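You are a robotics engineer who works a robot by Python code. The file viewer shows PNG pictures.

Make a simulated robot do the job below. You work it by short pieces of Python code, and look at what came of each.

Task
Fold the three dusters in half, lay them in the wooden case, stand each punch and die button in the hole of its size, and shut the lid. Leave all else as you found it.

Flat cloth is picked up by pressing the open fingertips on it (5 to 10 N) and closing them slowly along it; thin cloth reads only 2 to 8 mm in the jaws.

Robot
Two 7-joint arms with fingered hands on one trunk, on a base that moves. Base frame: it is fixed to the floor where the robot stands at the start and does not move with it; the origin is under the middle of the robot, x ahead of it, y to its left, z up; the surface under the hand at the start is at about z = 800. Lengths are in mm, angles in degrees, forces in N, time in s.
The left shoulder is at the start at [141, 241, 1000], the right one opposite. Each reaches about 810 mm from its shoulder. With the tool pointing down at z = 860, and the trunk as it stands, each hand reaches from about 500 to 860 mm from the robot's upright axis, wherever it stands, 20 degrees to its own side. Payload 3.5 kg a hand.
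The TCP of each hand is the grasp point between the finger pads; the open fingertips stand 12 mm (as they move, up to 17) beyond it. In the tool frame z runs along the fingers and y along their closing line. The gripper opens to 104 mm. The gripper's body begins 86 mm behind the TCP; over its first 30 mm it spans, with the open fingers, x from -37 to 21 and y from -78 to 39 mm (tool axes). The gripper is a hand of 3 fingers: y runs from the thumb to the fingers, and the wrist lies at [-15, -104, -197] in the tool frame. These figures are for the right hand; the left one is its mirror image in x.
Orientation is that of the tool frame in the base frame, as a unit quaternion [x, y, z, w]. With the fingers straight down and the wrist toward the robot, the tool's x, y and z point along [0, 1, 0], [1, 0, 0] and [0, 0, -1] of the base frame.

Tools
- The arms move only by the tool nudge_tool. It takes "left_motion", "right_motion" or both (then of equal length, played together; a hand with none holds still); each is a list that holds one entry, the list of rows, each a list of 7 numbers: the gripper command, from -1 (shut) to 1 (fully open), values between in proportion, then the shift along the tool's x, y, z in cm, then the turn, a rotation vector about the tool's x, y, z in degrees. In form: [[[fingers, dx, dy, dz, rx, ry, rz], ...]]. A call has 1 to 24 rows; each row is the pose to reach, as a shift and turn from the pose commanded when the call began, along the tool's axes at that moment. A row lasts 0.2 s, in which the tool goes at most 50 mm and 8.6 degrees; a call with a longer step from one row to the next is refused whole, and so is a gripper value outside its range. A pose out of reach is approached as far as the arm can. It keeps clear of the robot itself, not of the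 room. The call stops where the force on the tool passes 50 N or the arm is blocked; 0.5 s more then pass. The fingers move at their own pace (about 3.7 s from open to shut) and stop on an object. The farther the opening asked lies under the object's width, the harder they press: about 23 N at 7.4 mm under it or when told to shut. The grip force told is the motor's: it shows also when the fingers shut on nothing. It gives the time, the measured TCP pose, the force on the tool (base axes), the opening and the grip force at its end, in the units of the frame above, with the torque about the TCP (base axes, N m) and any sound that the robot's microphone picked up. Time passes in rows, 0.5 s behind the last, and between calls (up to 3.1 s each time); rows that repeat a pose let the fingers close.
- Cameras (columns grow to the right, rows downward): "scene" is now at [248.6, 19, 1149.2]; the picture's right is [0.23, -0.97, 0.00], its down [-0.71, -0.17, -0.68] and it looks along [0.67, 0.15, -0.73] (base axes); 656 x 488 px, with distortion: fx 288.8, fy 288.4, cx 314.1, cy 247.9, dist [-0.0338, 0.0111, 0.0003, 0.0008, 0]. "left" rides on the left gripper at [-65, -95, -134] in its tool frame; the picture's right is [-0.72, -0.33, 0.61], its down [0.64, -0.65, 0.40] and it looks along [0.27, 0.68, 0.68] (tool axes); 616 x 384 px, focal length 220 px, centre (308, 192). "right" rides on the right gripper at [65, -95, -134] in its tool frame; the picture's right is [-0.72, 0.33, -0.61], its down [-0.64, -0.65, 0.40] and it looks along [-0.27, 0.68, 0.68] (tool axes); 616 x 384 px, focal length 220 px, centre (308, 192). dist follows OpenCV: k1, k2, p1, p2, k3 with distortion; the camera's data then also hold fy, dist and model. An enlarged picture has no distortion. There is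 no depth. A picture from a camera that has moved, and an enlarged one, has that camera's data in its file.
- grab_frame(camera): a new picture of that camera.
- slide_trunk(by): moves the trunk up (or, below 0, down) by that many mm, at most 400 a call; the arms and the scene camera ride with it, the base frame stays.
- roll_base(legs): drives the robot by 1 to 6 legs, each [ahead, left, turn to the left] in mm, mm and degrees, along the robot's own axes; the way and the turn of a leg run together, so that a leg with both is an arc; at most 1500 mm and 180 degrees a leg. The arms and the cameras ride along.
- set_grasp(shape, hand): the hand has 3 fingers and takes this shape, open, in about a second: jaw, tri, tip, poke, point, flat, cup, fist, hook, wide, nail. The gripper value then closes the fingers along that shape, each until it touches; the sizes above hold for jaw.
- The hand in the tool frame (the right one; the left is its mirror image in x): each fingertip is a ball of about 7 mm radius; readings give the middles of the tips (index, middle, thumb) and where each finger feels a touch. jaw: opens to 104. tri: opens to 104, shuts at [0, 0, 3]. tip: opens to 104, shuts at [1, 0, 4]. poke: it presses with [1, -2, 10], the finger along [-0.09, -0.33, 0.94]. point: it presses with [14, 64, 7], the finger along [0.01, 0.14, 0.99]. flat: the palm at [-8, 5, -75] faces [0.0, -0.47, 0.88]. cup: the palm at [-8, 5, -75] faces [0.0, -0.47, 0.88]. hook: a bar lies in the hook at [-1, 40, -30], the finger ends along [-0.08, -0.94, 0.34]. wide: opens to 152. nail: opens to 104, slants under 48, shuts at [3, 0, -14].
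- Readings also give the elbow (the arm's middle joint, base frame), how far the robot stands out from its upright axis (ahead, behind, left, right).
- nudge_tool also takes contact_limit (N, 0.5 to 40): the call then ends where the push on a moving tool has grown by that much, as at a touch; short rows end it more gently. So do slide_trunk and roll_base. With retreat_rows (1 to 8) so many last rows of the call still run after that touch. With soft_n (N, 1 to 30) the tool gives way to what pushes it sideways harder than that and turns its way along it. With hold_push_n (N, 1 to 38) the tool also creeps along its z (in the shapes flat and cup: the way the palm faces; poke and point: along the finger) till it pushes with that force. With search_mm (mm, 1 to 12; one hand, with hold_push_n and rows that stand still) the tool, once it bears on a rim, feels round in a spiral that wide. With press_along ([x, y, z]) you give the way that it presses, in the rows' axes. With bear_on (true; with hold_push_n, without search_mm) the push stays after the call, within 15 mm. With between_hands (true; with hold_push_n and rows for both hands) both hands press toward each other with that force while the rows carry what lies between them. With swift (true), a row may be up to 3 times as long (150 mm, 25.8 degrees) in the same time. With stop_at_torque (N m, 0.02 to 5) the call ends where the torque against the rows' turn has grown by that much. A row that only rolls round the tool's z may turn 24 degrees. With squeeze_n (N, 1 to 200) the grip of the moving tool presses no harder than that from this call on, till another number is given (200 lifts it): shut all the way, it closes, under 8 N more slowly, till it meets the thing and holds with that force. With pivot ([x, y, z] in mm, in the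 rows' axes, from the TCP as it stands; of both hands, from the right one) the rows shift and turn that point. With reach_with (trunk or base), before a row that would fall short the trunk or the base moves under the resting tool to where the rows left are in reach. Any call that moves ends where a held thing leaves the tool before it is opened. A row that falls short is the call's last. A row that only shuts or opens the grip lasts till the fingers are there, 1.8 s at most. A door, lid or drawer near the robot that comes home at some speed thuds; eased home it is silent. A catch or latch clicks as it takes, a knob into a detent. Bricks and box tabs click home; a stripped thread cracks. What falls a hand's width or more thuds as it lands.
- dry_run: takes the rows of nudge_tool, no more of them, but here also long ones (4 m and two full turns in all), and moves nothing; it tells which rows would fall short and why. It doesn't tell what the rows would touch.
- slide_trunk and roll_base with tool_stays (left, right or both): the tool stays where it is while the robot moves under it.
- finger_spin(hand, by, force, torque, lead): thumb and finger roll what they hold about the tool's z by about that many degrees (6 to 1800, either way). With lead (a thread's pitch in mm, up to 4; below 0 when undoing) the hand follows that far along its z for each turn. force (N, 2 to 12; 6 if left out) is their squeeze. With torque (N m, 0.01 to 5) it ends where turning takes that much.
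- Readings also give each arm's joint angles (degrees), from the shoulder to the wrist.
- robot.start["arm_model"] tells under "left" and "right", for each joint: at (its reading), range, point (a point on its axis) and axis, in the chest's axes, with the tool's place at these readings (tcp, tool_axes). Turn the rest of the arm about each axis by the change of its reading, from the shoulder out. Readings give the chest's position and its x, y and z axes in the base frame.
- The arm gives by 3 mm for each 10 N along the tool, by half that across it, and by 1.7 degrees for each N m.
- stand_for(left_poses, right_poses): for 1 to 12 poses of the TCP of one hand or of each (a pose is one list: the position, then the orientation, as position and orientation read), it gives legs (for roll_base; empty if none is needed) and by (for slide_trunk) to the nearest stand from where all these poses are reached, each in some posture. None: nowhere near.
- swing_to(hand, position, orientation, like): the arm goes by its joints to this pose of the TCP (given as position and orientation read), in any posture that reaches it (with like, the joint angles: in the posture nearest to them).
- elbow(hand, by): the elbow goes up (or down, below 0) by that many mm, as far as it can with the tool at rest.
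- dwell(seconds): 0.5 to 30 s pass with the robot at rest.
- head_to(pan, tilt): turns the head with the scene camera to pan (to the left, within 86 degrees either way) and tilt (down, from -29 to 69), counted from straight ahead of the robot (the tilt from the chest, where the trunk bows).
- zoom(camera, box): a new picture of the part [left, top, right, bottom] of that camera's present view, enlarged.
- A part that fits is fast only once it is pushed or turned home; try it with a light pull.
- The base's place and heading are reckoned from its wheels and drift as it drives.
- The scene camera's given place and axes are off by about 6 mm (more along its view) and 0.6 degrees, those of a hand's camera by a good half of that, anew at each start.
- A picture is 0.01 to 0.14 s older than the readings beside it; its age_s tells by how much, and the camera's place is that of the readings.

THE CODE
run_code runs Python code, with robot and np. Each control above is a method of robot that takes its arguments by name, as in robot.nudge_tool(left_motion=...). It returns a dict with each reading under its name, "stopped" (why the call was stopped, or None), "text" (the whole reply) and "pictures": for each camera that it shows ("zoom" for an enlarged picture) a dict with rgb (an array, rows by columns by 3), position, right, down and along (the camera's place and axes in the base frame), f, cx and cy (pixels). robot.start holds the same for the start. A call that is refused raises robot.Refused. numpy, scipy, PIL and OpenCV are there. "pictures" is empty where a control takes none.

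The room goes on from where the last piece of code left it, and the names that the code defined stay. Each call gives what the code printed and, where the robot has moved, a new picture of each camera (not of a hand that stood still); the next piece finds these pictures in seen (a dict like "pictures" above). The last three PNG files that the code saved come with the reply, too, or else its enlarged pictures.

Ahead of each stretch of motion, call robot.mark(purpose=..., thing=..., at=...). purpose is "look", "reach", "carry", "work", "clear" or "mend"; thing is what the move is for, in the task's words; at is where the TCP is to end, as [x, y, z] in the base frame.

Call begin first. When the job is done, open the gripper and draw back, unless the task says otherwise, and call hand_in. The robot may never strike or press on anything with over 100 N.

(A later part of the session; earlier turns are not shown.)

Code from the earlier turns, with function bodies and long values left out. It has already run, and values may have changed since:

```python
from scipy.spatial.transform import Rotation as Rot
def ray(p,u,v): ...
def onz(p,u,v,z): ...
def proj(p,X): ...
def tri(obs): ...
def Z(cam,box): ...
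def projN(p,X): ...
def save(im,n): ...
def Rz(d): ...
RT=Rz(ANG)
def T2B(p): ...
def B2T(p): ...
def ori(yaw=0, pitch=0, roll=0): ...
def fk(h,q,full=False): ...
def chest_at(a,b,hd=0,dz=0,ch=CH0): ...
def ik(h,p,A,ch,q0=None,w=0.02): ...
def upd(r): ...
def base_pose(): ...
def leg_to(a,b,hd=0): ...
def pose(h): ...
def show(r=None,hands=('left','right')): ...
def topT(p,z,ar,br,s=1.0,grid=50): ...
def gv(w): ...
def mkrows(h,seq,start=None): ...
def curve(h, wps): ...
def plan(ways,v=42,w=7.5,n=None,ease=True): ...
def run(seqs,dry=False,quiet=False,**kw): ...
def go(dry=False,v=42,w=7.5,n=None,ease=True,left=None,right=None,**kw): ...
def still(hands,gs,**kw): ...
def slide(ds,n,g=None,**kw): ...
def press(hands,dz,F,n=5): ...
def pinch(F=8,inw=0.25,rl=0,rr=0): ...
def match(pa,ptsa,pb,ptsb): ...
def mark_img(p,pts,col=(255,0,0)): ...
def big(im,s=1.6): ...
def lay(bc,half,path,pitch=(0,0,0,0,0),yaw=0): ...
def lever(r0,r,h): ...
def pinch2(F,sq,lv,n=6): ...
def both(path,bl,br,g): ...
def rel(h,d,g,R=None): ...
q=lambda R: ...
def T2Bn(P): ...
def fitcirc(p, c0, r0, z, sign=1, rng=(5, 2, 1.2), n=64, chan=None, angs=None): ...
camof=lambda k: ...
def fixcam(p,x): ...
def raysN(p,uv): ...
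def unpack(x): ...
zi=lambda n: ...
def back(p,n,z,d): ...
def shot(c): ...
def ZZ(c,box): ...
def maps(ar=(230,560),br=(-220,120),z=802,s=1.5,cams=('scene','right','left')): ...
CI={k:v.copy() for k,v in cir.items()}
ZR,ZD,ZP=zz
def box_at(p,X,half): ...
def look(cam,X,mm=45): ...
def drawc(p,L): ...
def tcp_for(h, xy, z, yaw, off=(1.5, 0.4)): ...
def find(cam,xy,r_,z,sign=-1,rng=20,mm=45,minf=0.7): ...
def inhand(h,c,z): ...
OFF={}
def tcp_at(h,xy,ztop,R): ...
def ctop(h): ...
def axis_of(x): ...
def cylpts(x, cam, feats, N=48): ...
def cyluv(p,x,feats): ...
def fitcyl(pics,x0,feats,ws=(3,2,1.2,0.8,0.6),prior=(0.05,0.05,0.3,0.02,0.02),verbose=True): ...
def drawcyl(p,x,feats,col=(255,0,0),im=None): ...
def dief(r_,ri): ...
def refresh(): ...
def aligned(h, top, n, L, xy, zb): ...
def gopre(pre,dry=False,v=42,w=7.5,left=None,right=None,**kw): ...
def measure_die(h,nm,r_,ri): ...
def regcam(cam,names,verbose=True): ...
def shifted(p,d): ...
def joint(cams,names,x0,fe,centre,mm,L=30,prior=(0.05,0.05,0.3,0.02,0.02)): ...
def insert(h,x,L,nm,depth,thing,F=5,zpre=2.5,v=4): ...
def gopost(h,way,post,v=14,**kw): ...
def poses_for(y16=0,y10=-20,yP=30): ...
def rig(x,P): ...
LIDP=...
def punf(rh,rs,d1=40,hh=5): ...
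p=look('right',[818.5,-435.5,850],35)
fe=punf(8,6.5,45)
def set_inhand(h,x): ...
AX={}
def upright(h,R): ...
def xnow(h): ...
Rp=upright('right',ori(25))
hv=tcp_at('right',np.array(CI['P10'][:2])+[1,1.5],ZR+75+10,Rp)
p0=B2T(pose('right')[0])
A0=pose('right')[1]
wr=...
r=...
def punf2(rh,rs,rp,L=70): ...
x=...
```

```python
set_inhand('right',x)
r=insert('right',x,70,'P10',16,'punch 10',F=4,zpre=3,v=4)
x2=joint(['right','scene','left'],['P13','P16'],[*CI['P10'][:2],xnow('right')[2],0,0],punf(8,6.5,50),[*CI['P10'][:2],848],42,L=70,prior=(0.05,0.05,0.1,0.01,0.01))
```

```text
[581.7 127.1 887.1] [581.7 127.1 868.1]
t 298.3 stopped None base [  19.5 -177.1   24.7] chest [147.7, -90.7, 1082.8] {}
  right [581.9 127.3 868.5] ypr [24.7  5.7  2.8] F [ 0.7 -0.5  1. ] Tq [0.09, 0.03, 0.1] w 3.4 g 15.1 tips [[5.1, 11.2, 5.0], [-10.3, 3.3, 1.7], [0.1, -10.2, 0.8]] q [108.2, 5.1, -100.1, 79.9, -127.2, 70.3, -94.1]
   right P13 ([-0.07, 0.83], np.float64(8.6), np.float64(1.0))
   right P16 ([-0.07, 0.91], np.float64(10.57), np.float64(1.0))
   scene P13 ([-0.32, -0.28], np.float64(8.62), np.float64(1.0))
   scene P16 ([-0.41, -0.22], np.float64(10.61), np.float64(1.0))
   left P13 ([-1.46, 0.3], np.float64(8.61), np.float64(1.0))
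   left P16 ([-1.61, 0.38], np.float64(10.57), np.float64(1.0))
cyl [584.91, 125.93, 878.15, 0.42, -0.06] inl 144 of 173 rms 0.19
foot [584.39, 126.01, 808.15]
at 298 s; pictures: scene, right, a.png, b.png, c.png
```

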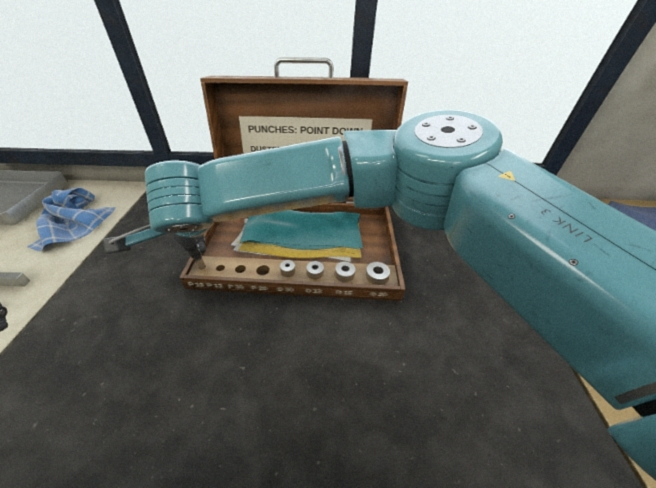

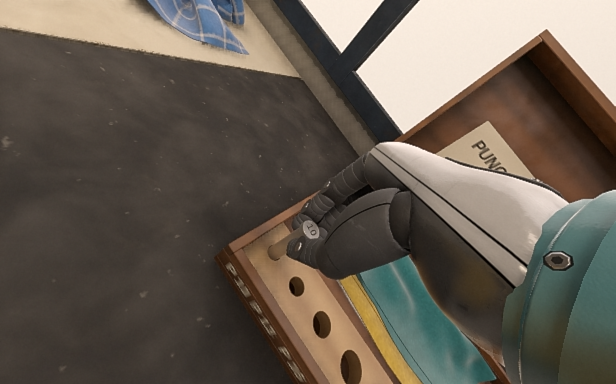

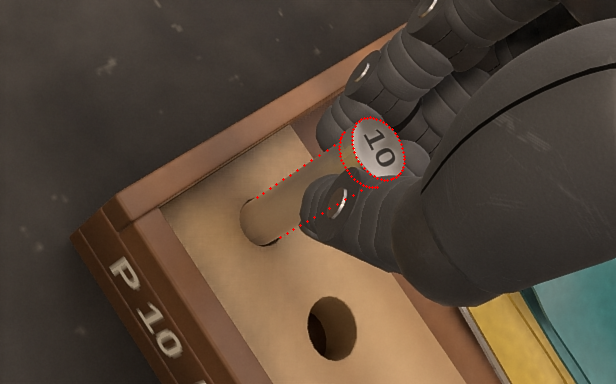

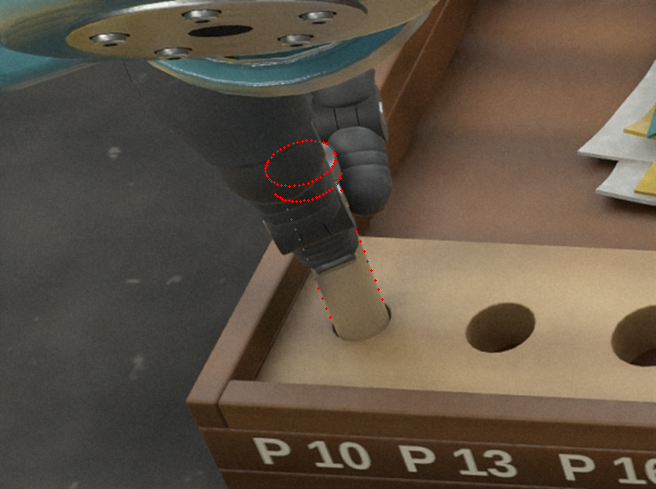

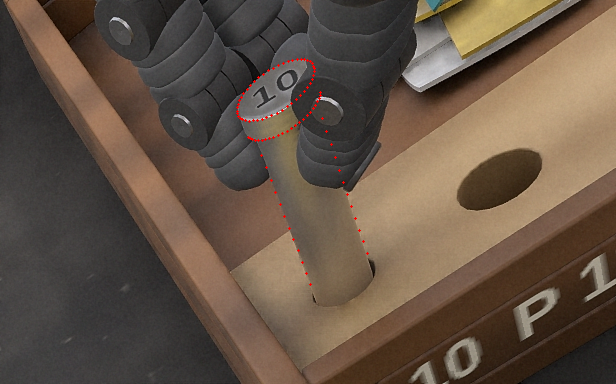

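```python
PUr={'p13':(720.3,-437.2),'p20':(768.4,-436.3),'p16':(862.8,-434.5)}
def to_punch(nm,yaw,gopen,gnext,mid,thing):
    p0=B2T(pose('right')[0]);A0=pose('right')[1]
    t_=tcp_for('right',PUr[nm],866,yaw,off=(2.0,0.4))
    wr=[(p0+[0,0,34],A0,gopen)]+[(m,ori(y_),gnext) for m,y_ in mid]+[([t_[0]-3,t_[1]+4,913],ori(yaw+1),gnext),([t_[0],t_[1],894],ori(yaw),gnext)]
    r=gopre({'right':[gopen]},right=wr,dry=True)
    if 'every row is in reach' in r['text']:
        robot.mark(purpose='reach',thing=thing,at=T2B(t_).tolist())
        return gopre({'right':[gopen]},right=wr,v=42)
g30=gv(30)
r=to_punch('p13',-45,gv(28),g30,[([610,0,920],12),([690,-340,922],-30)],'punch 13')
c13,im,_=find('right',PUr['p13'],9.5,875,rng=6,mm=40);save(im,'a.png')
x2=joint(['scene','left'],['P13','P16'],[*CI['P10'][:2],878,0,0],punf(8,6.5,50),[*CI['P10'][:2],848],42,L=70,prior=(0.05,0.05,0.1,0.01,0.01));save(im,'c.png')
```

```text
rows 23
every row is in reach
right fingertips at the last pose, as now bent (base frame): [[846.0, -125.0, 888.0], [833.0, -137.0, 891.0], [825.0, -121.0, 891.0]]
rows 23
t 304.5 stopped None base [  19.5 -177.1   24.7] chest [147.7, -90.7, 1082.9] {}
  right [ 721.8 -435.7  892.6] ypr [-45.    0.2   0.1] F [ 0.4 -0.2 -0.2] Tq [0.01, 0.05, 0.0] w 31.0 g 0.0 tips [[6.1, 21.7, 4.5], [-11.5, 22.2, 4.1], [0.5, -21.5, 3.1]] q [118.9, 74.5, -105.5, 99.8, -123.5, 90.9, -85.3]
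right fit ([720.25, -437.23], np.float64(9.29), np.float64(0.92))
   scene P13 ([-0.38, -0.17], np.float64(8.61), np.float64(1.0))
   scene P16 ([-0.45, -0.11], np.float64(10.6), np.float64(1.0))
   left P13 ([-1.5, 0.4], np.float64(8.6), np.float64(1.0))
   left P16 ([-1.63, 0.5], np.float64(10.58), np.float64(1.0))
cyl [585.08, 126.3, 878.18, 0.54, 0.02] inl 171 of 189 rms 0.14
foot [584.42, 126.27, 808.18]
at 304 s; pictures: scene, right, a.png, b.png, c.png
```

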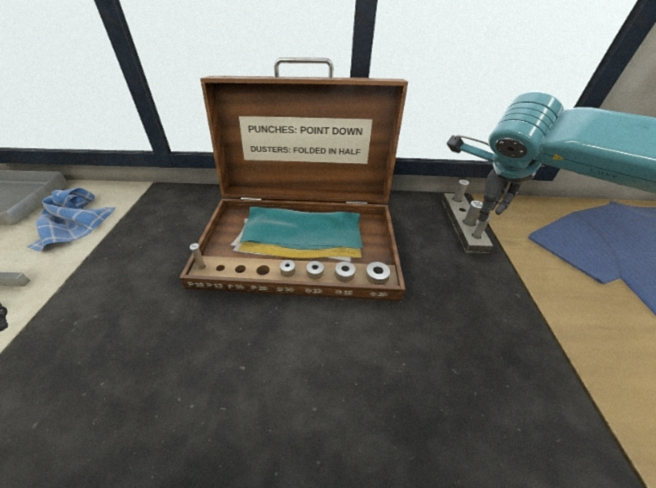

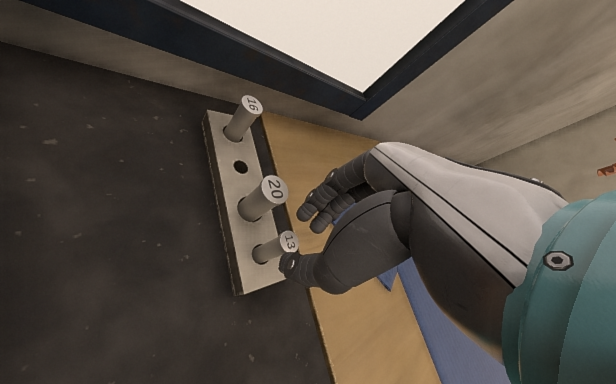

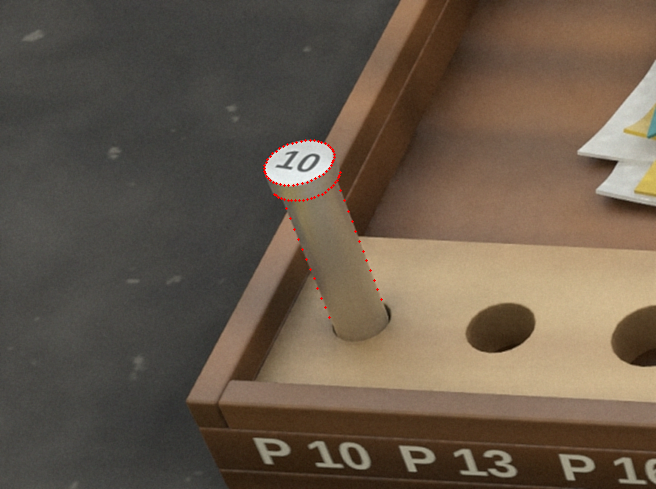

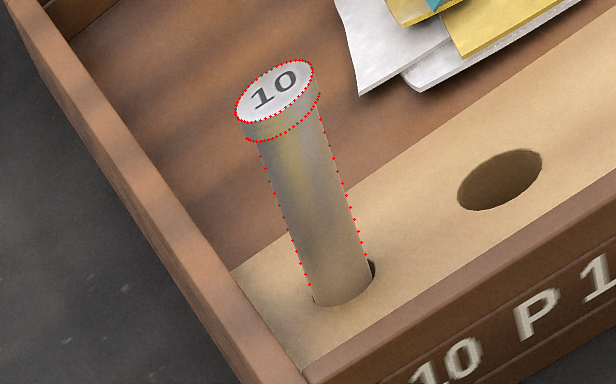

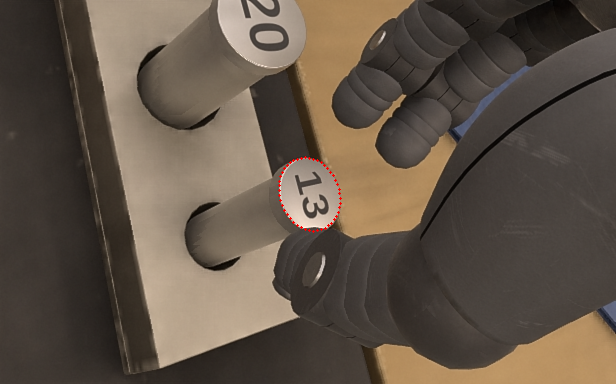

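```python
def grab_punch(c,yaw,gopen,rh,rs,thing,F=15):
    t_=tcp_for('right',c,866,yaw,off=(2.4,0.4))
    robot.mark(purpose='reach',thing=thing,at=T2B(t_).tolist())
    r=gopost('right',[(t_,ori(yaw),gopen)],[gopen,-1,-1],v=11,squeeze_n=F);print(r.get('right_touch'))
    p=look('right',[*c,850],38);fe=punf(rh,rs,45)
    x=fitcyl([p],[*c,875,1,0],fe,prior=(0.05,0.05,1,0.02,0.02));save(drawcyl(p,x,fe),'a.png');set_inhand('right',x);return x
x=grab_punch(c13,-45,g30,9.5,8,'punch 13')
```

```text
t 307.6 stopped None base [  19.5 -177.1   24.7] chest [147.8, -90.6, 1082.9] {}
  right [ 721.7 -434.9  865.8] ypr [-45.   -0.2  -0.3] F [ 0.4 -0.5 -0.7] Tq [0.03, -0.01, 0.04] w 8.6 g 12.0 tips [[6.0, 10.2, 4.2], [-10.9, 5.9, 3.4], [0.0, -13.9, 2.8]] q [115.6, 74.1, -106.5, 99.3, -124.6, 88.0, -83.1]
[[3.6, 6.3, 3.7], [-6.2, 3.9, 2.5], [0.0, -9.0, 3.0]]
cyl [720.06, -437.58, 875.01, -9.5, 39.46] inl 32 of 35 rms 0.19
at 308 s; pictures: scene, right, a.png
```

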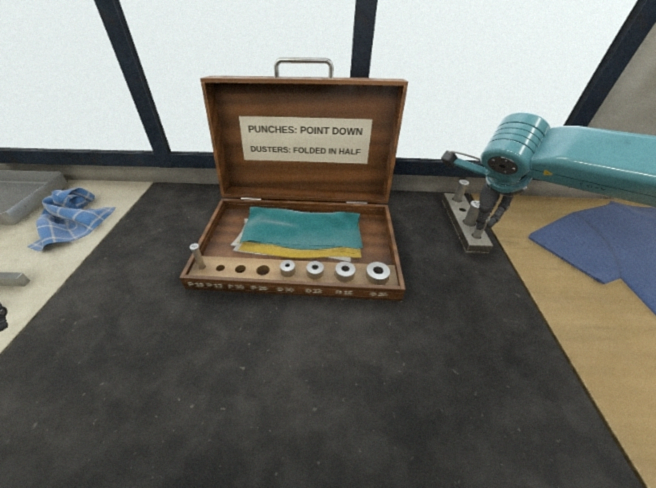

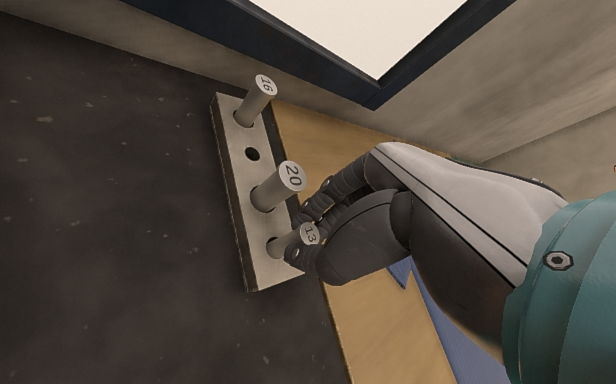

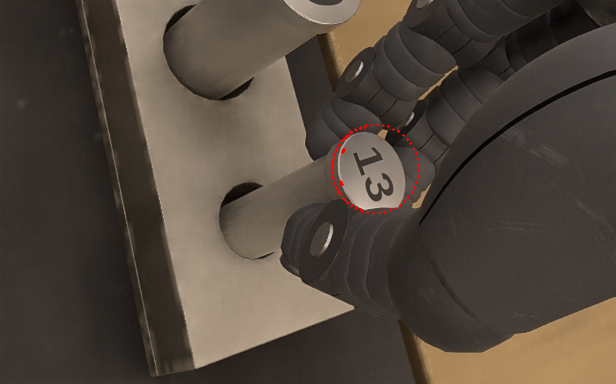

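```python
def fitheld(c,rh,rs):
    p=look('right',[*c,850],38);fe=punf(rh,rs,45)
    f=fitcirc(p,c,rh,875,sign=-1,rng=(4,1,0.7));c2=f['c'] if f else c
    x=fitcyl([p],[*c2,875,1.5,-1],fe,ws=(1.2,0.9,0.7,0.6),prior=(0.3,0.3,1,0.1,0.1));save(drawcyl(p,x,fe),'a.png');set_inhand('right',x);return x
x=fitheld(c13,9.5,8)
```

```text
cyl [719.18, -436.42, 874.95, 1.08, -0.94] inl 57 of 59 rms 0.12
at 308 s; pictures: a.png
```

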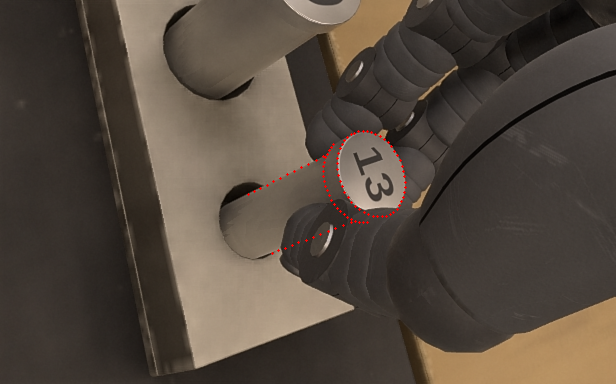

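```python
def carry_punch(hole,mid,thing,rh,rs,rp,regs,yaw=22,cams=('right','scene','left')):
    Rp=upright('right',ori(yaw))
    hv=tcp_at('right',np.array(CI[hole][:2])+[0.3,0.8],ZR+70+10,Rp)
    p0=B2T(pose('right')[0]);A0=pose('right')[1];n=RT.T@(A0@AX['right'])
    wr=[(p0+n*20,A0,-1),(p0+n*44,A0,-1)]+[(m,ori(y_),-1) for m,y_ in mid]+[([hv[0]+1,hv[1]-11,923],Rp,-1),(hv,Rp,-1)]
    r=go(right=wr,dry=True)
    if 'every row is in reach' in r['text']:
        robot.mark(purpose='carry',thing=thing,at=T2B(hv).tolist())
        r=go(right=wr,v=40);print(np.round(xnow('right'),2),r.get('right_touch'))
        x=joint(cams,regs,np.array(xnow('right'))-[0.3,0.8,0,0,0],punf2(rh,rs,rp,70),[*CI[hole][:2],862],48,L=70,prior=(0.05,0.05,0.1,0.03,0.03));print(CI[hole]);return x
x=carry_punch('P13',[([690,-365,933],-32),([610,-40,938],10)],'punch 13',9.5,8,6.5,['P13','P16','P20'])
```

```text
every row is in reach
right fingertips at the last pose, as now bent (base frame): [[507.0, 322.0, 892.0], [516.0, 306.0, 893.0], [494.0, 301.0, 892.0]]
t 312.2 stopped None base [  19.5 -177.1   24.7] chest [147.4, -91.0, 1084.1] {}
  right [584.7  93.2 895.4] ypr [22.1  1.4 -0.1] F [ 0.7 -0.7 -2. ] Tq [0.13, 0.02, 0.09] w 6.9 g 15.1 tips [[5.0, 11.0, 3.9], [-10.7, 5.6, 4.7], [-0.4, -12.5, 3.2]] q [112.3, 8.2, -99.0, 82.4, -119.3, 76.0, -97.3]
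[584.9  90.2 904.5  -0.2  -0.1] [[4.2, 6.8, 4.3], [-5.5, 3.4, 4.4], [0.0, -8.2, 3.7]]
   right P13 ([-0.17, 0.63], np.float64(8.67), np.float64(0.75))
   right P16 ([-0.2, 0.63], np.float64(10.62), np.float64(1.0))
   right P20 ([-0.18, 0.7], np.float64(13.08), np.float64(1.0))
   scene P13 ([-0.3, -0.21], np.float64(8.67), np.float64(0.8125))
   scene P16 ([-0.4, -0.19], np.float64(10.6), np.float64(1.0))
   scene P20 ([-0.37, -0.25], np.float64(13.1), np.float64(1.0))
   left P13 ([-1.45, 0.36], np.float64(8.61), np.float64(0.859375))
   left P16 ([-1.58, 0.45], np.float64(10.58), np.float64(1.0))
   left P20 ([-1.83, 0.7], np.float64(13.03), np.float64(1.0))
cyl [585.96, 90.92, 904.06, 1.21, 0.01] inl 252 of 303 rms 0.19
foot [584.48, 90.91, 834.07]
[585.5  89.9   8.5]
at 312 s; pictures: scene, right, a.png, b.png, c.png
```

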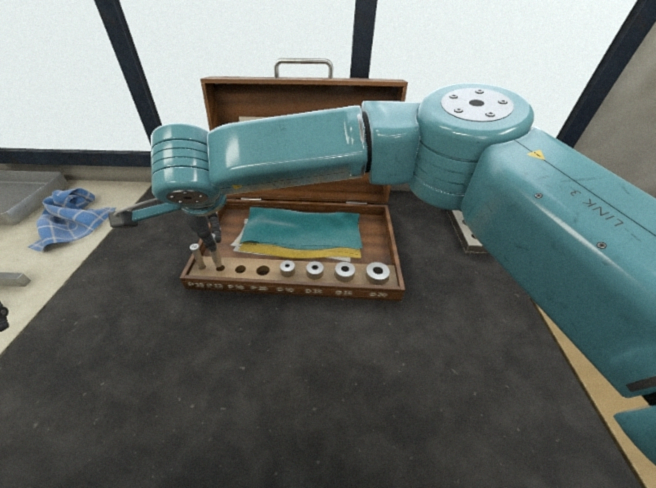

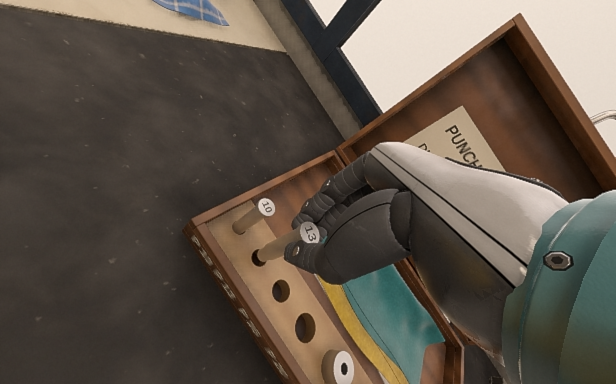

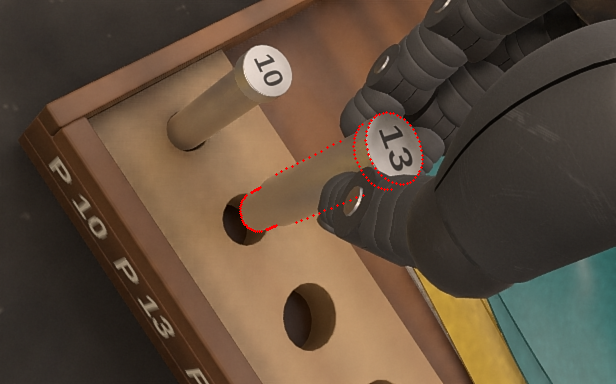

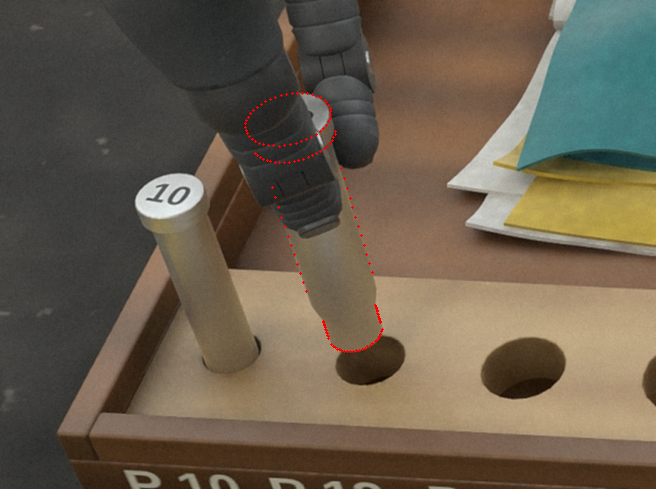

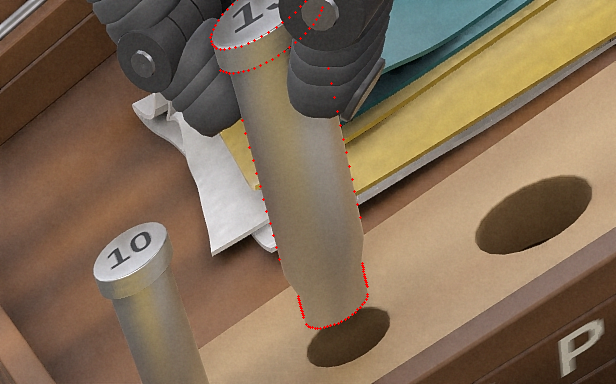

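```python
set_inhand('right',x)
r=insert('right',x,70,'P13',16,'punch 13',F=4,zpre=3,v=4)
x2=joint(['right','scene','left'],['P16','P20'],[*CI['P13'][:2],xnow('right')[2],0,0],punf(9.5,8,50),[*CI['P13'][:2],848],42,L=70,prior=(0.05,0.05,0.1,0.03,0.03))
```

```text
[584.4  92.1 887.5] [584.4  92.1 868.5]
t 314.3 stopped None base [  19.5 -177.1   24.7] chest [147.4, -91.1, 1084.2] {}
  right [584.7  92.1 868.9] ypr [22.1  2.4 -0.4] F [ 0.9 -0.7  0.1] Tq [0.12, 0.06, 0.09] w 6.9 g 14.8 tips [[5.0, 11.0, 3.9], [-10.7, 5.6, 4.7], [0.1, -13.5, 2.3]] q [110.0, 8.1, -101.2, 83.4, -123.0, 74.5, -94.4]
   right P16 ([-0.21, 0.5], np.float64(10.59), np.float64(1.0))
   right P20 ([-0.2, 0.64], np.float64(13.06), np.float64(1.0))
   scene P16 ([-0.41, -0.21], np.float64(10.6), np.float64(1.0))
   scene P20 ([-0.36, -0.25], np.float64(13.1), np.float64(1.0))
   left P16 ([-1.65, 0.44], np.float64(10.59), np.float64(1.0))
   left P20 ([-1.92, 0.68], np.float64(13.02), np.float64(1.0))
cyl [585.33, 89.93, 878.23, 0.27, -0.09] inl 141 of 167 rms 0.19
foot [585.01, 90.04, 808.23]
at 314 s; pictures: scene, right, a.png, b.png, c.png
```

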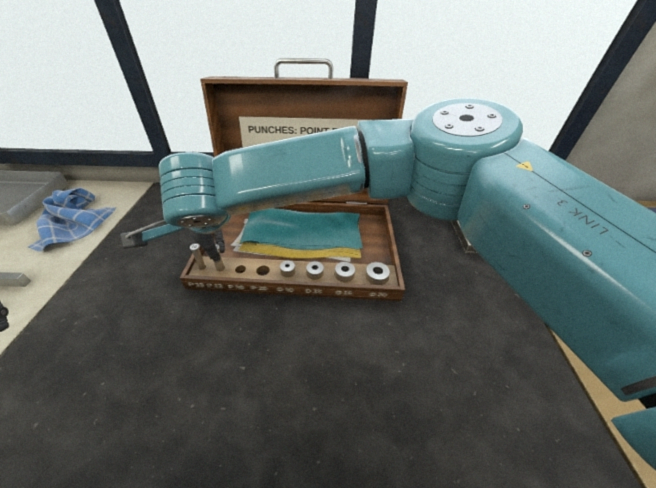

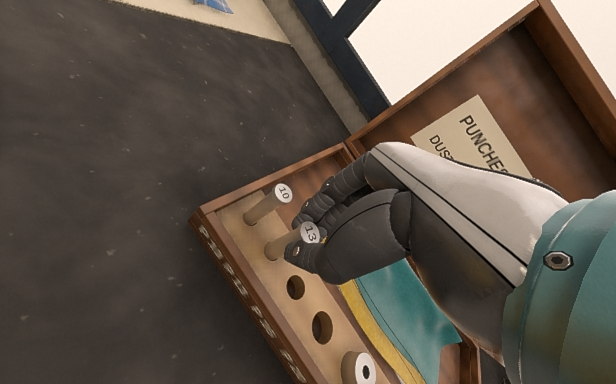

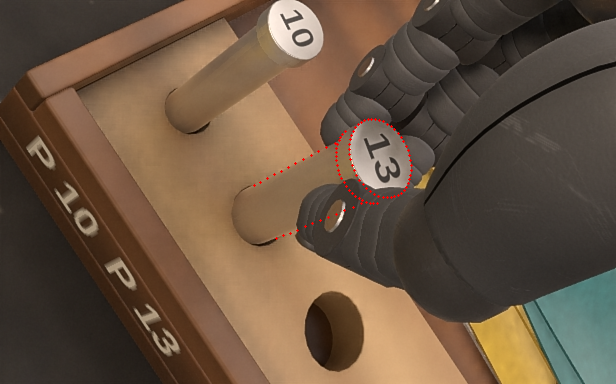

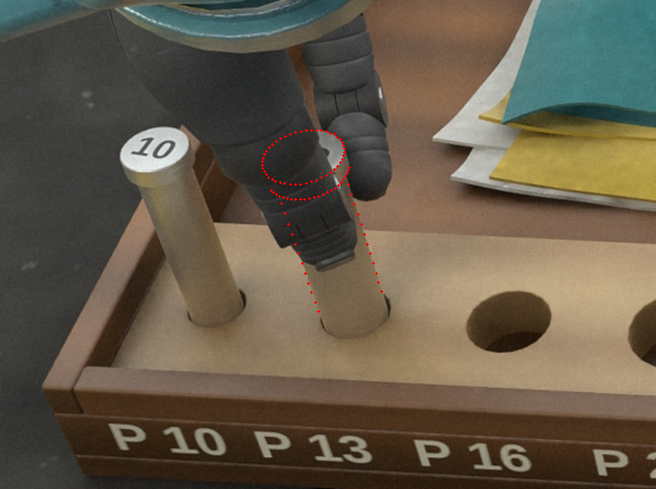

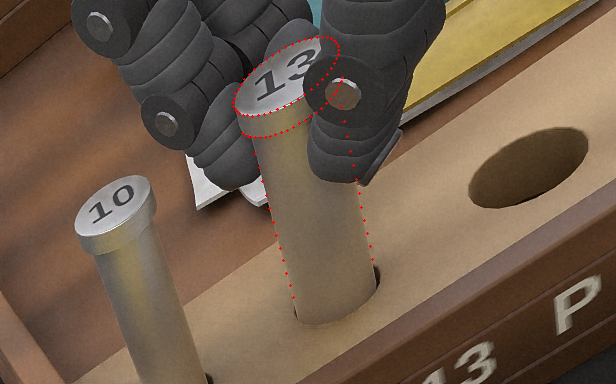

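```python
g34=gv(34)
r=to_punch('p16',-15,gv(30),g34,[([610,-20,920],14),([745,-372,924],-10)],'punch 16')
c16,im,_=find('right',PUr['p16'],11.5,875,rng=6,mm=40);save(im,'a.png')
save(look('left',[585,108,848],50)['rgb'],'b.png')
```

```text
rows 23
every row is in reach
right fingertips at the last pose, as now bent (base frame): [[973.0, -62.0, 892.0], [970.0, -78.0, 892.0], [949.0, -70.0, 894.0]]
rows 23
t 320.3 stopped None base [  19.5 -177.1   24.7] chest [147.8, -90.7, 1083.1] {}
  right [ 862.7 -432.8  895.5] ypr [-14.7   0.1  -0.1] F [ 1.2 -0.6 -0.7] Tq [0.06, 0.1, 0.05] w 33.0 g 0.1 tips [[6.7, 23.5, 4.7], [-11.2, 25.0, 3.5], [-0.1, -24.0, 2.9]] q [111.8, 57.5, -101.1, 54.0, -108.0, 59.3, -137.6]
right fit ([863.74, -434.65], np.float64(11.38), np.float64(1.0))
at 320 s; pictures: scene, right, a.png, b.png
```

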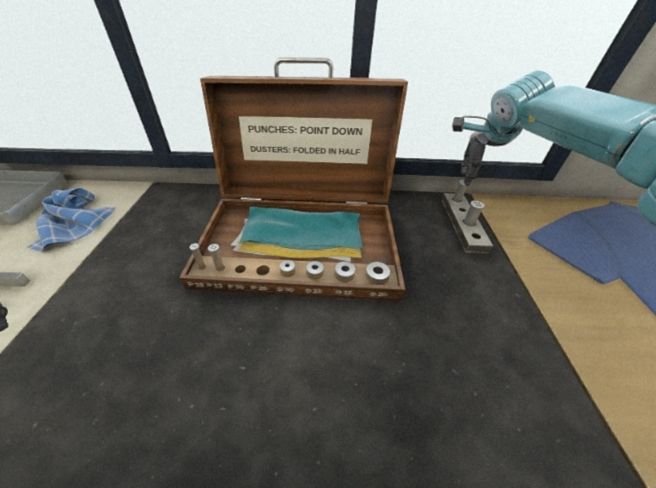

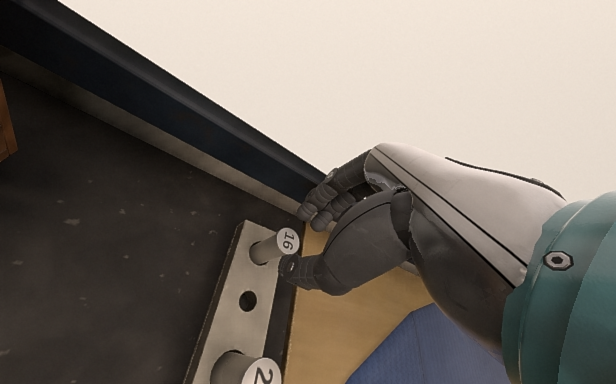

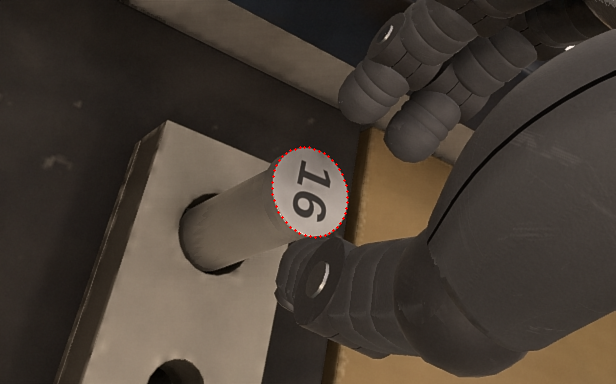

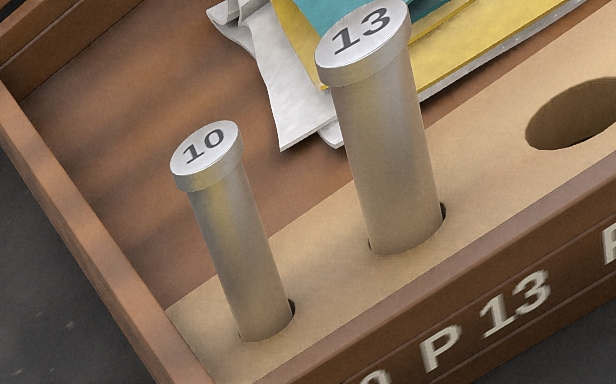

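```python
def grab_punch(c,yaw,gopen,rh,rs,thing,F=15):
    t_=tcp_for('right',c,866,yaw,off=(2.0,0.0))
    robot.mark(purpose='reach',thing=thing,at=T2B(t_).tolist())
    r=gopost('right',[(t_,ori(yaw),gopen)],[gopen,-1,-1],v=11,squeeze_n=F);print(r.get('right_touch'))
    return fitheld(c,rh,rs)
x=grab_punch(c16,-15,g34,11.5,10,'punch 16',F=17)
```

```text
t 323.4 stopped None base [  19.5 -177.1   24.7] chest [147.7, -90.7, 1083.1] {}
  right [ 863.7 -432.6  866. ] ypr [-15.3   0.2  -0.1] F [ 0.8 -0.8 -0.6] Tq [0.08, 0.04, 0.05] w 14.7 g 11.5 tips [[5.8, 13.0, 3.0], [-10.0, 8.5, 2.6], [-0.4, -15.9, 1.8]] q [108.2, 57.1, -101.5, 53.5, -108.7, 55.9, -135.3]
[[4.0, 9.5, 3.6], [-6.4, 4.5, 2.8], [0.4, -11.0, 1.8]]
cyl [862.51, -433.73, 874.95, 1.32, 0.22] inl 53 of 55 rms 0.12
at 323 s; pictures: scene, right, a.png
```

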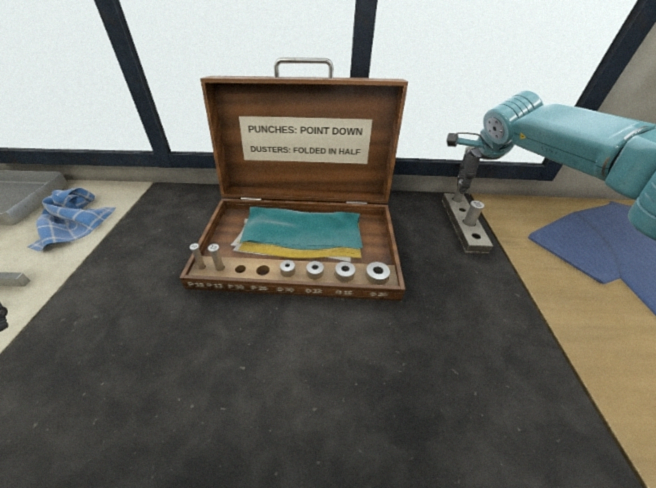

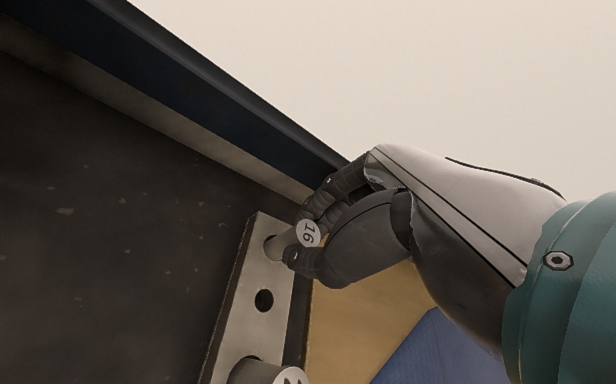

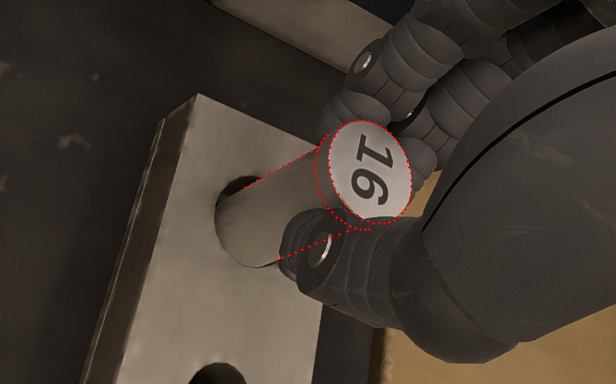

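```python
x=carry_punch('P16',[([800,-382,936],-12),([700,-285,940],-3),([608,-70,938],15)],'punch 16',11.5,10,8,['P16','P20'])
```

```text
every row is in reach
right fingertips at the last pose, as now bent (base frame): [[527.0, 288.0, 894.0], [534.0, 273.0, 893.0], [510.0, 263.0, 894.0]]
t 328.6 stopped None base [  19.5 -177.1   24.7] chest [148.0, -90.4, 1082.4] {}
  right [587.   53.  895.9] ypr [21.9  1.2  0.5] F [ 0.7 -1.  -2.8] Tq [0.19, 0.01, 0.11] w 11.0 g 17.5 tips [[7.0, 14.0, 4.0], [-10.7, 8.2, 4.1], [-0.1, -14.3, 1.8]] q [113.8, 16.2, -99.7, 92.6, -119.5, 76.3, -94.7]
[586.7  51.2 904.8   0.3   0.1] [[5.1, 8.9, 4.5], [-6.9, 5.2, 3.6], [0.4, -10.1, 1.6]]
   right P16 ([0.12, 0.49], np.float64(10.7), np.float64(0.734375))
   right P20 ([0.09, 0.51], np.float64(13.09), np.float64(1.0))
   scene P16 ([-0.39, -0.22], np.float64(10.66), np.float64(0.78125))
   scene P20 ([-0.35, -0.24], np.float64(13.08), np.float64(1.0))
   left P16 ([-1.58, 0.49], np.float64(10.62), np.float64(0.8125))
   left P20 ([-1.89, 0.73], np.float64(13.03), np.float64(0.953125))
cyl [588.38, 51.54, 903.85, 2.01, 0.41] inl 214 of 259 rms 0.19
foot [585.92, 51.04, 833.89]
[586.1  50.2  10.5]
at 329 s; pictures: scene, right, a.png, b.png, c.png
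```

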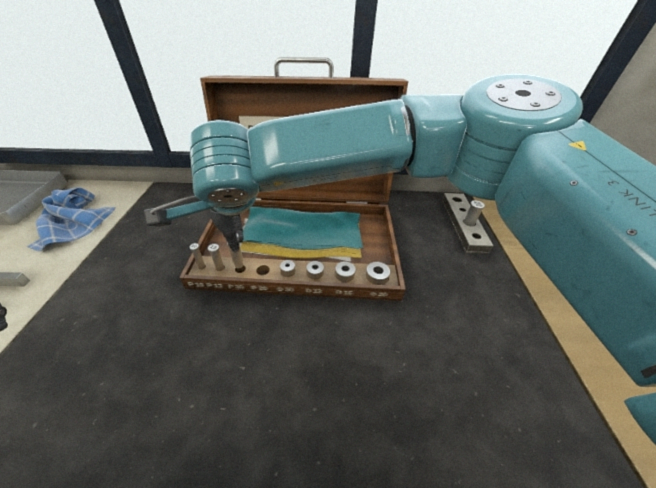

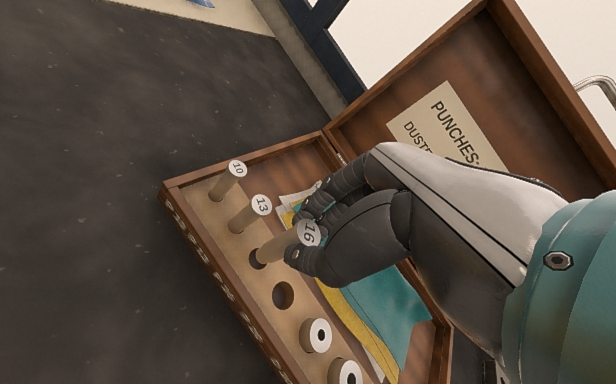

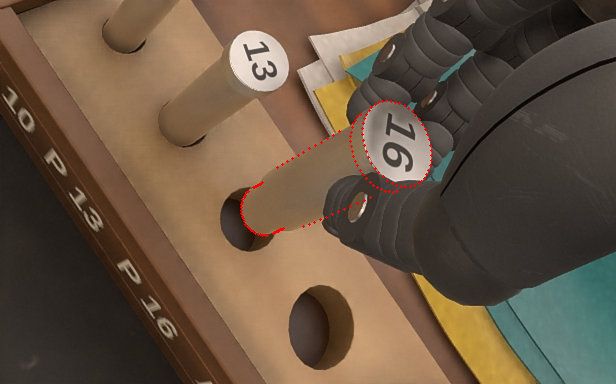

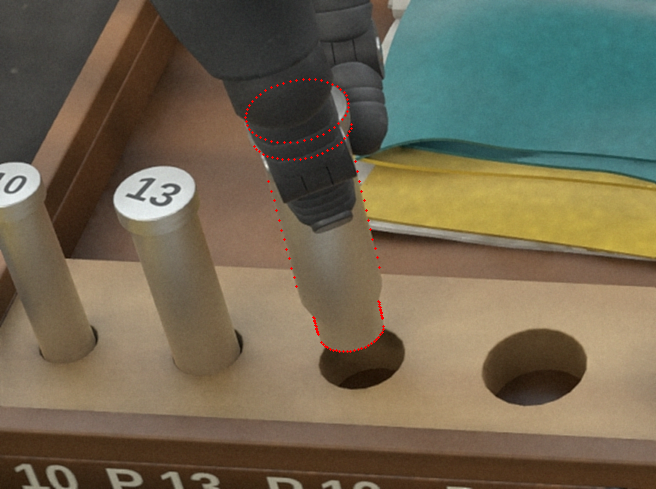

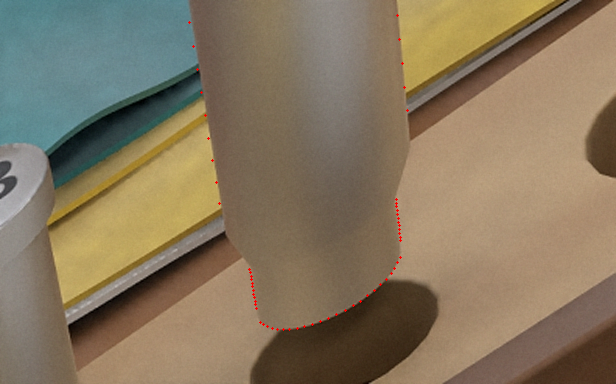

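```python
x[3]-=0.3;x[0]-=0.2
set_inhand('right',x)
r=insert('right',x,70,'P16',16,'punch 16',F=4,zpre=3,v=4)
x2=joint(['right','scene','left'],['P20'],[*CI['P16'][:2],xnow('right')[2],0,0],punf(11.5,10,50),[*CI['P16'][:2],848],42,L=70,prior=(0.05,0.05,0.1,0.03,0.03))
```

```text
[585.2  51.7 888.2] [585.2  51.7 869.2]
t 330.9 stopped None base [  19.5 -177.1   24.7] chest [147.9, -90.5, 1082.5] {}
  right [585.3  51.5 869.4] ypr [21.9  3.2  0.4] F [ 0.2 -1.  -2.2] Tq [0.12, 0.01, 0.09] w 11.5 g 16.2 tips [[8.6, 12.2, 3.1], [-11.0, 7.3, 2.7], [0.8, -15.7, 2.3]] q [111.4, 16.4, -102.1, 94.9, -125.0, 75.2, -90.4]
   right P20 ([0.04, 0.5], np.float64(13.09), np.float64(1.0))
   scene P20 ([-0.3, -0.17], np.float64(13.09), np.float64(1.0))
   left P20 ([-1.84, 0.62], np.float64(13.03), np.float64(1.0))
cyl [584.37, 50.15, 878.66, -2.05, -0.51] inl 122 of 146 rms 0.19
foot [586.88, 50.78, 808.7]
at 331 s; pictures: scene, right, a.png, b.png, c.png
```

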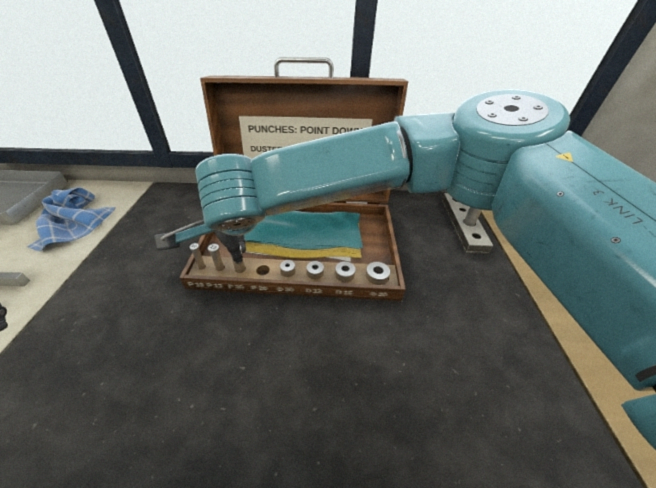

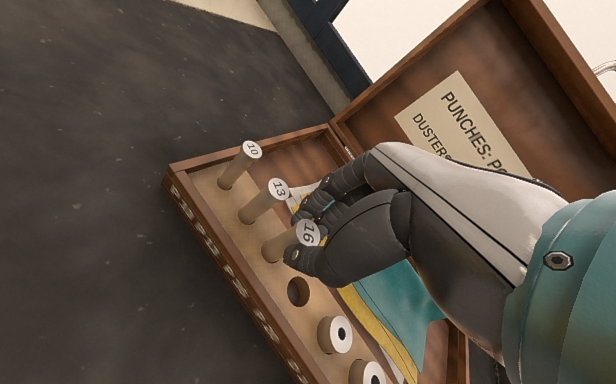

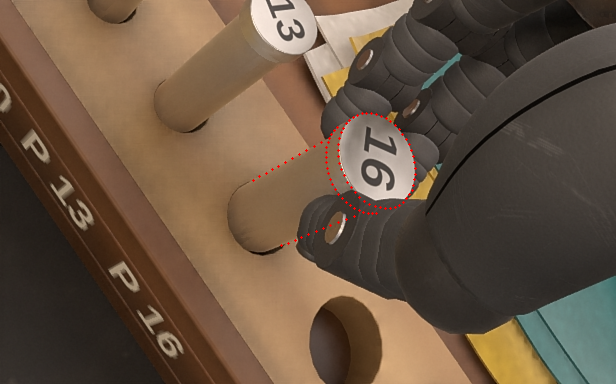

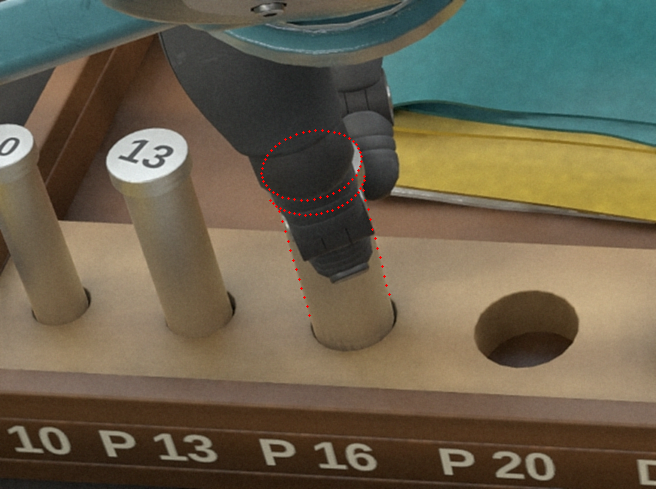

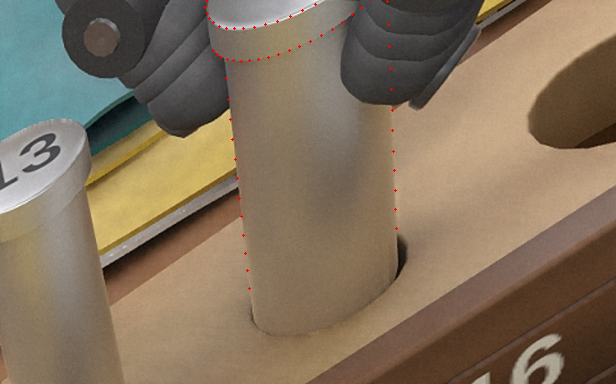

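```python
g39=gv(39)
r=to_punch('p20',-5,gv(35),g39,[([612,-50,920],16),([715,-350,922],0)],'punch 20')
c20,im,_=find('right',PUr['p20'],14,875,rng=6,mm=40);save(im,'a.png')
x2=joint(['scene','left'],['P20'],[*CI['P16'][:2],878,0,0],punf(11.5,10,50),[*CI['P16'][:2],848],42,L=70,prior=(0.05,0.05,0.1,0.03,0.03));save(im,'c.png')
```

```text
rows 20
every row is in reach
right fingertips at the last pose, as now bent (base frame): [[886.0, -94.0, 891.0], [887.0, -113.0, 891.0], [862.0, -110.0, 892.0]]
rows 20
t 336.4 stopped None base [  19.5 -177.1   24.7] chest [147.4, -91.0, 1084.1] {}
  right [ 769.2 -433.8  894.3] ypr [-4.9 -0.2 -0.1] F [ 0.3  0.3 -0.7] Tq [-0.04, -0.01, -0.01] w 39.0 g 0.0 tips [[5.9, 26.4, 2.9], [-11.2, 25.9, 3.6], [0.5, -27.4, 3.2]] q [115.8, 77.9, -101.6, 88.9, -113.5, 62.7, -133.4]
right fit ([770.31, -436.48], np.float64(13.84), np.float64(0.81))
   scene P20 ([-0.42, -0.19], np.float64(13.09), np.float64(1.0))
   left P20 ([-1.94, 0.63], np.float64(13.02), np.float64(1.0))
cyl [586.34, 50.53, 878.41, -0.03, 0.05] inl 107 of 135 rms 0.2
foot [586.38, 50.48, 808.41]
at 336 s; pictures: scene, right, a.png, b.png, c.png
```

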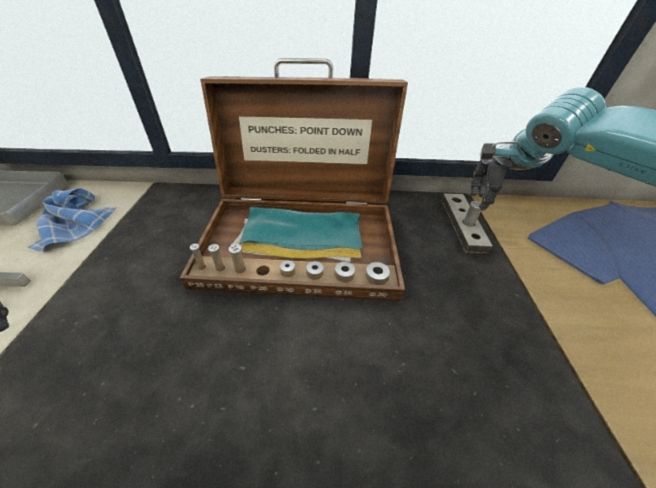

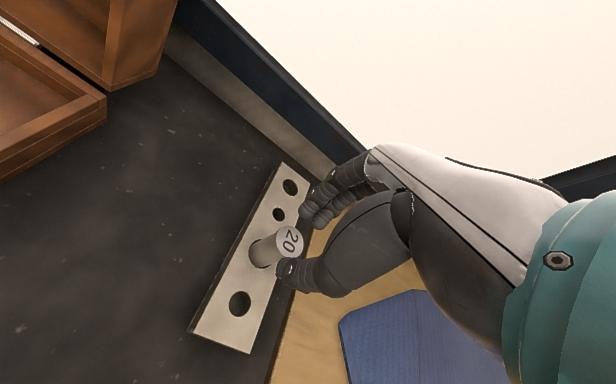

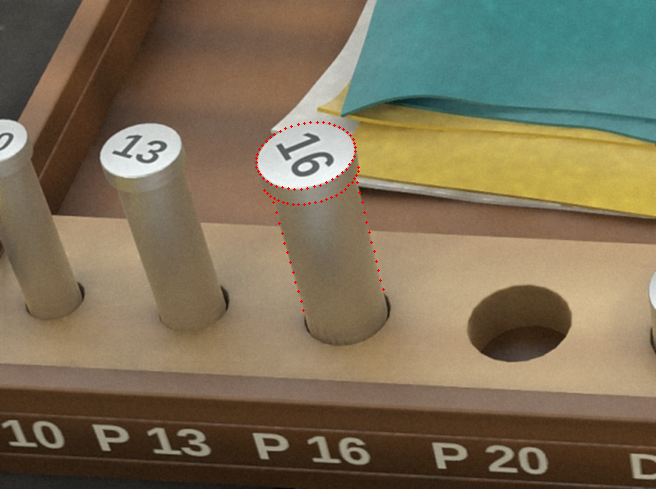

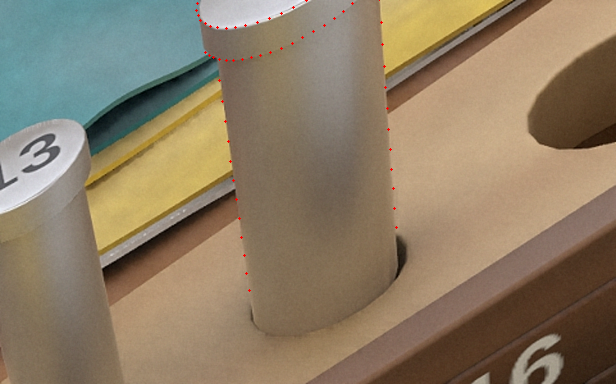

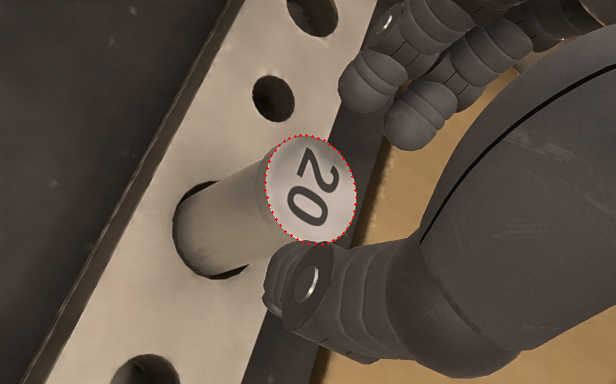

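```python
LIDP['r_corner']=ZZ('right',[0,0,220,140]);LIDP['r_corner_full']=shot('right')
x=grab_punch(c20,-5,g39,14,12.5,'punch 20',F=20)
save(LIDP['r_corner']['rgb'],'b.png')
```

```text
t 339.3 stopped None base [  19.5 -177.1   24.7] chest [147.4, -91.1, 1084.1] {}
  right [ 770.7 -434.2  866. ] ypr [-4.9  0.2 -0.1] F [ 0.1 -0.7 -0.3] Tq [0.1, 0.05, 0.07] w 16.6 g 19.4 tips [[8.2, 14.6, 4.3], [-11.2, 13.2, 3.5], [-0.3, -17.3, 2.0]] q [112.2, 77.9, -102.7, 88.8, -115.6, 58.2, -130.9]
[[5.8, 10.9, 3.9], [-7.1, 9.9, 2.8], [0.5, -11.8, 3.2]]
cyl [770.88, -436.53, 874.97, 0.96, -0.16] inl 49 of 53 rms 0.1
at 339 s; pictures: scene, right, a.png, b.png
```

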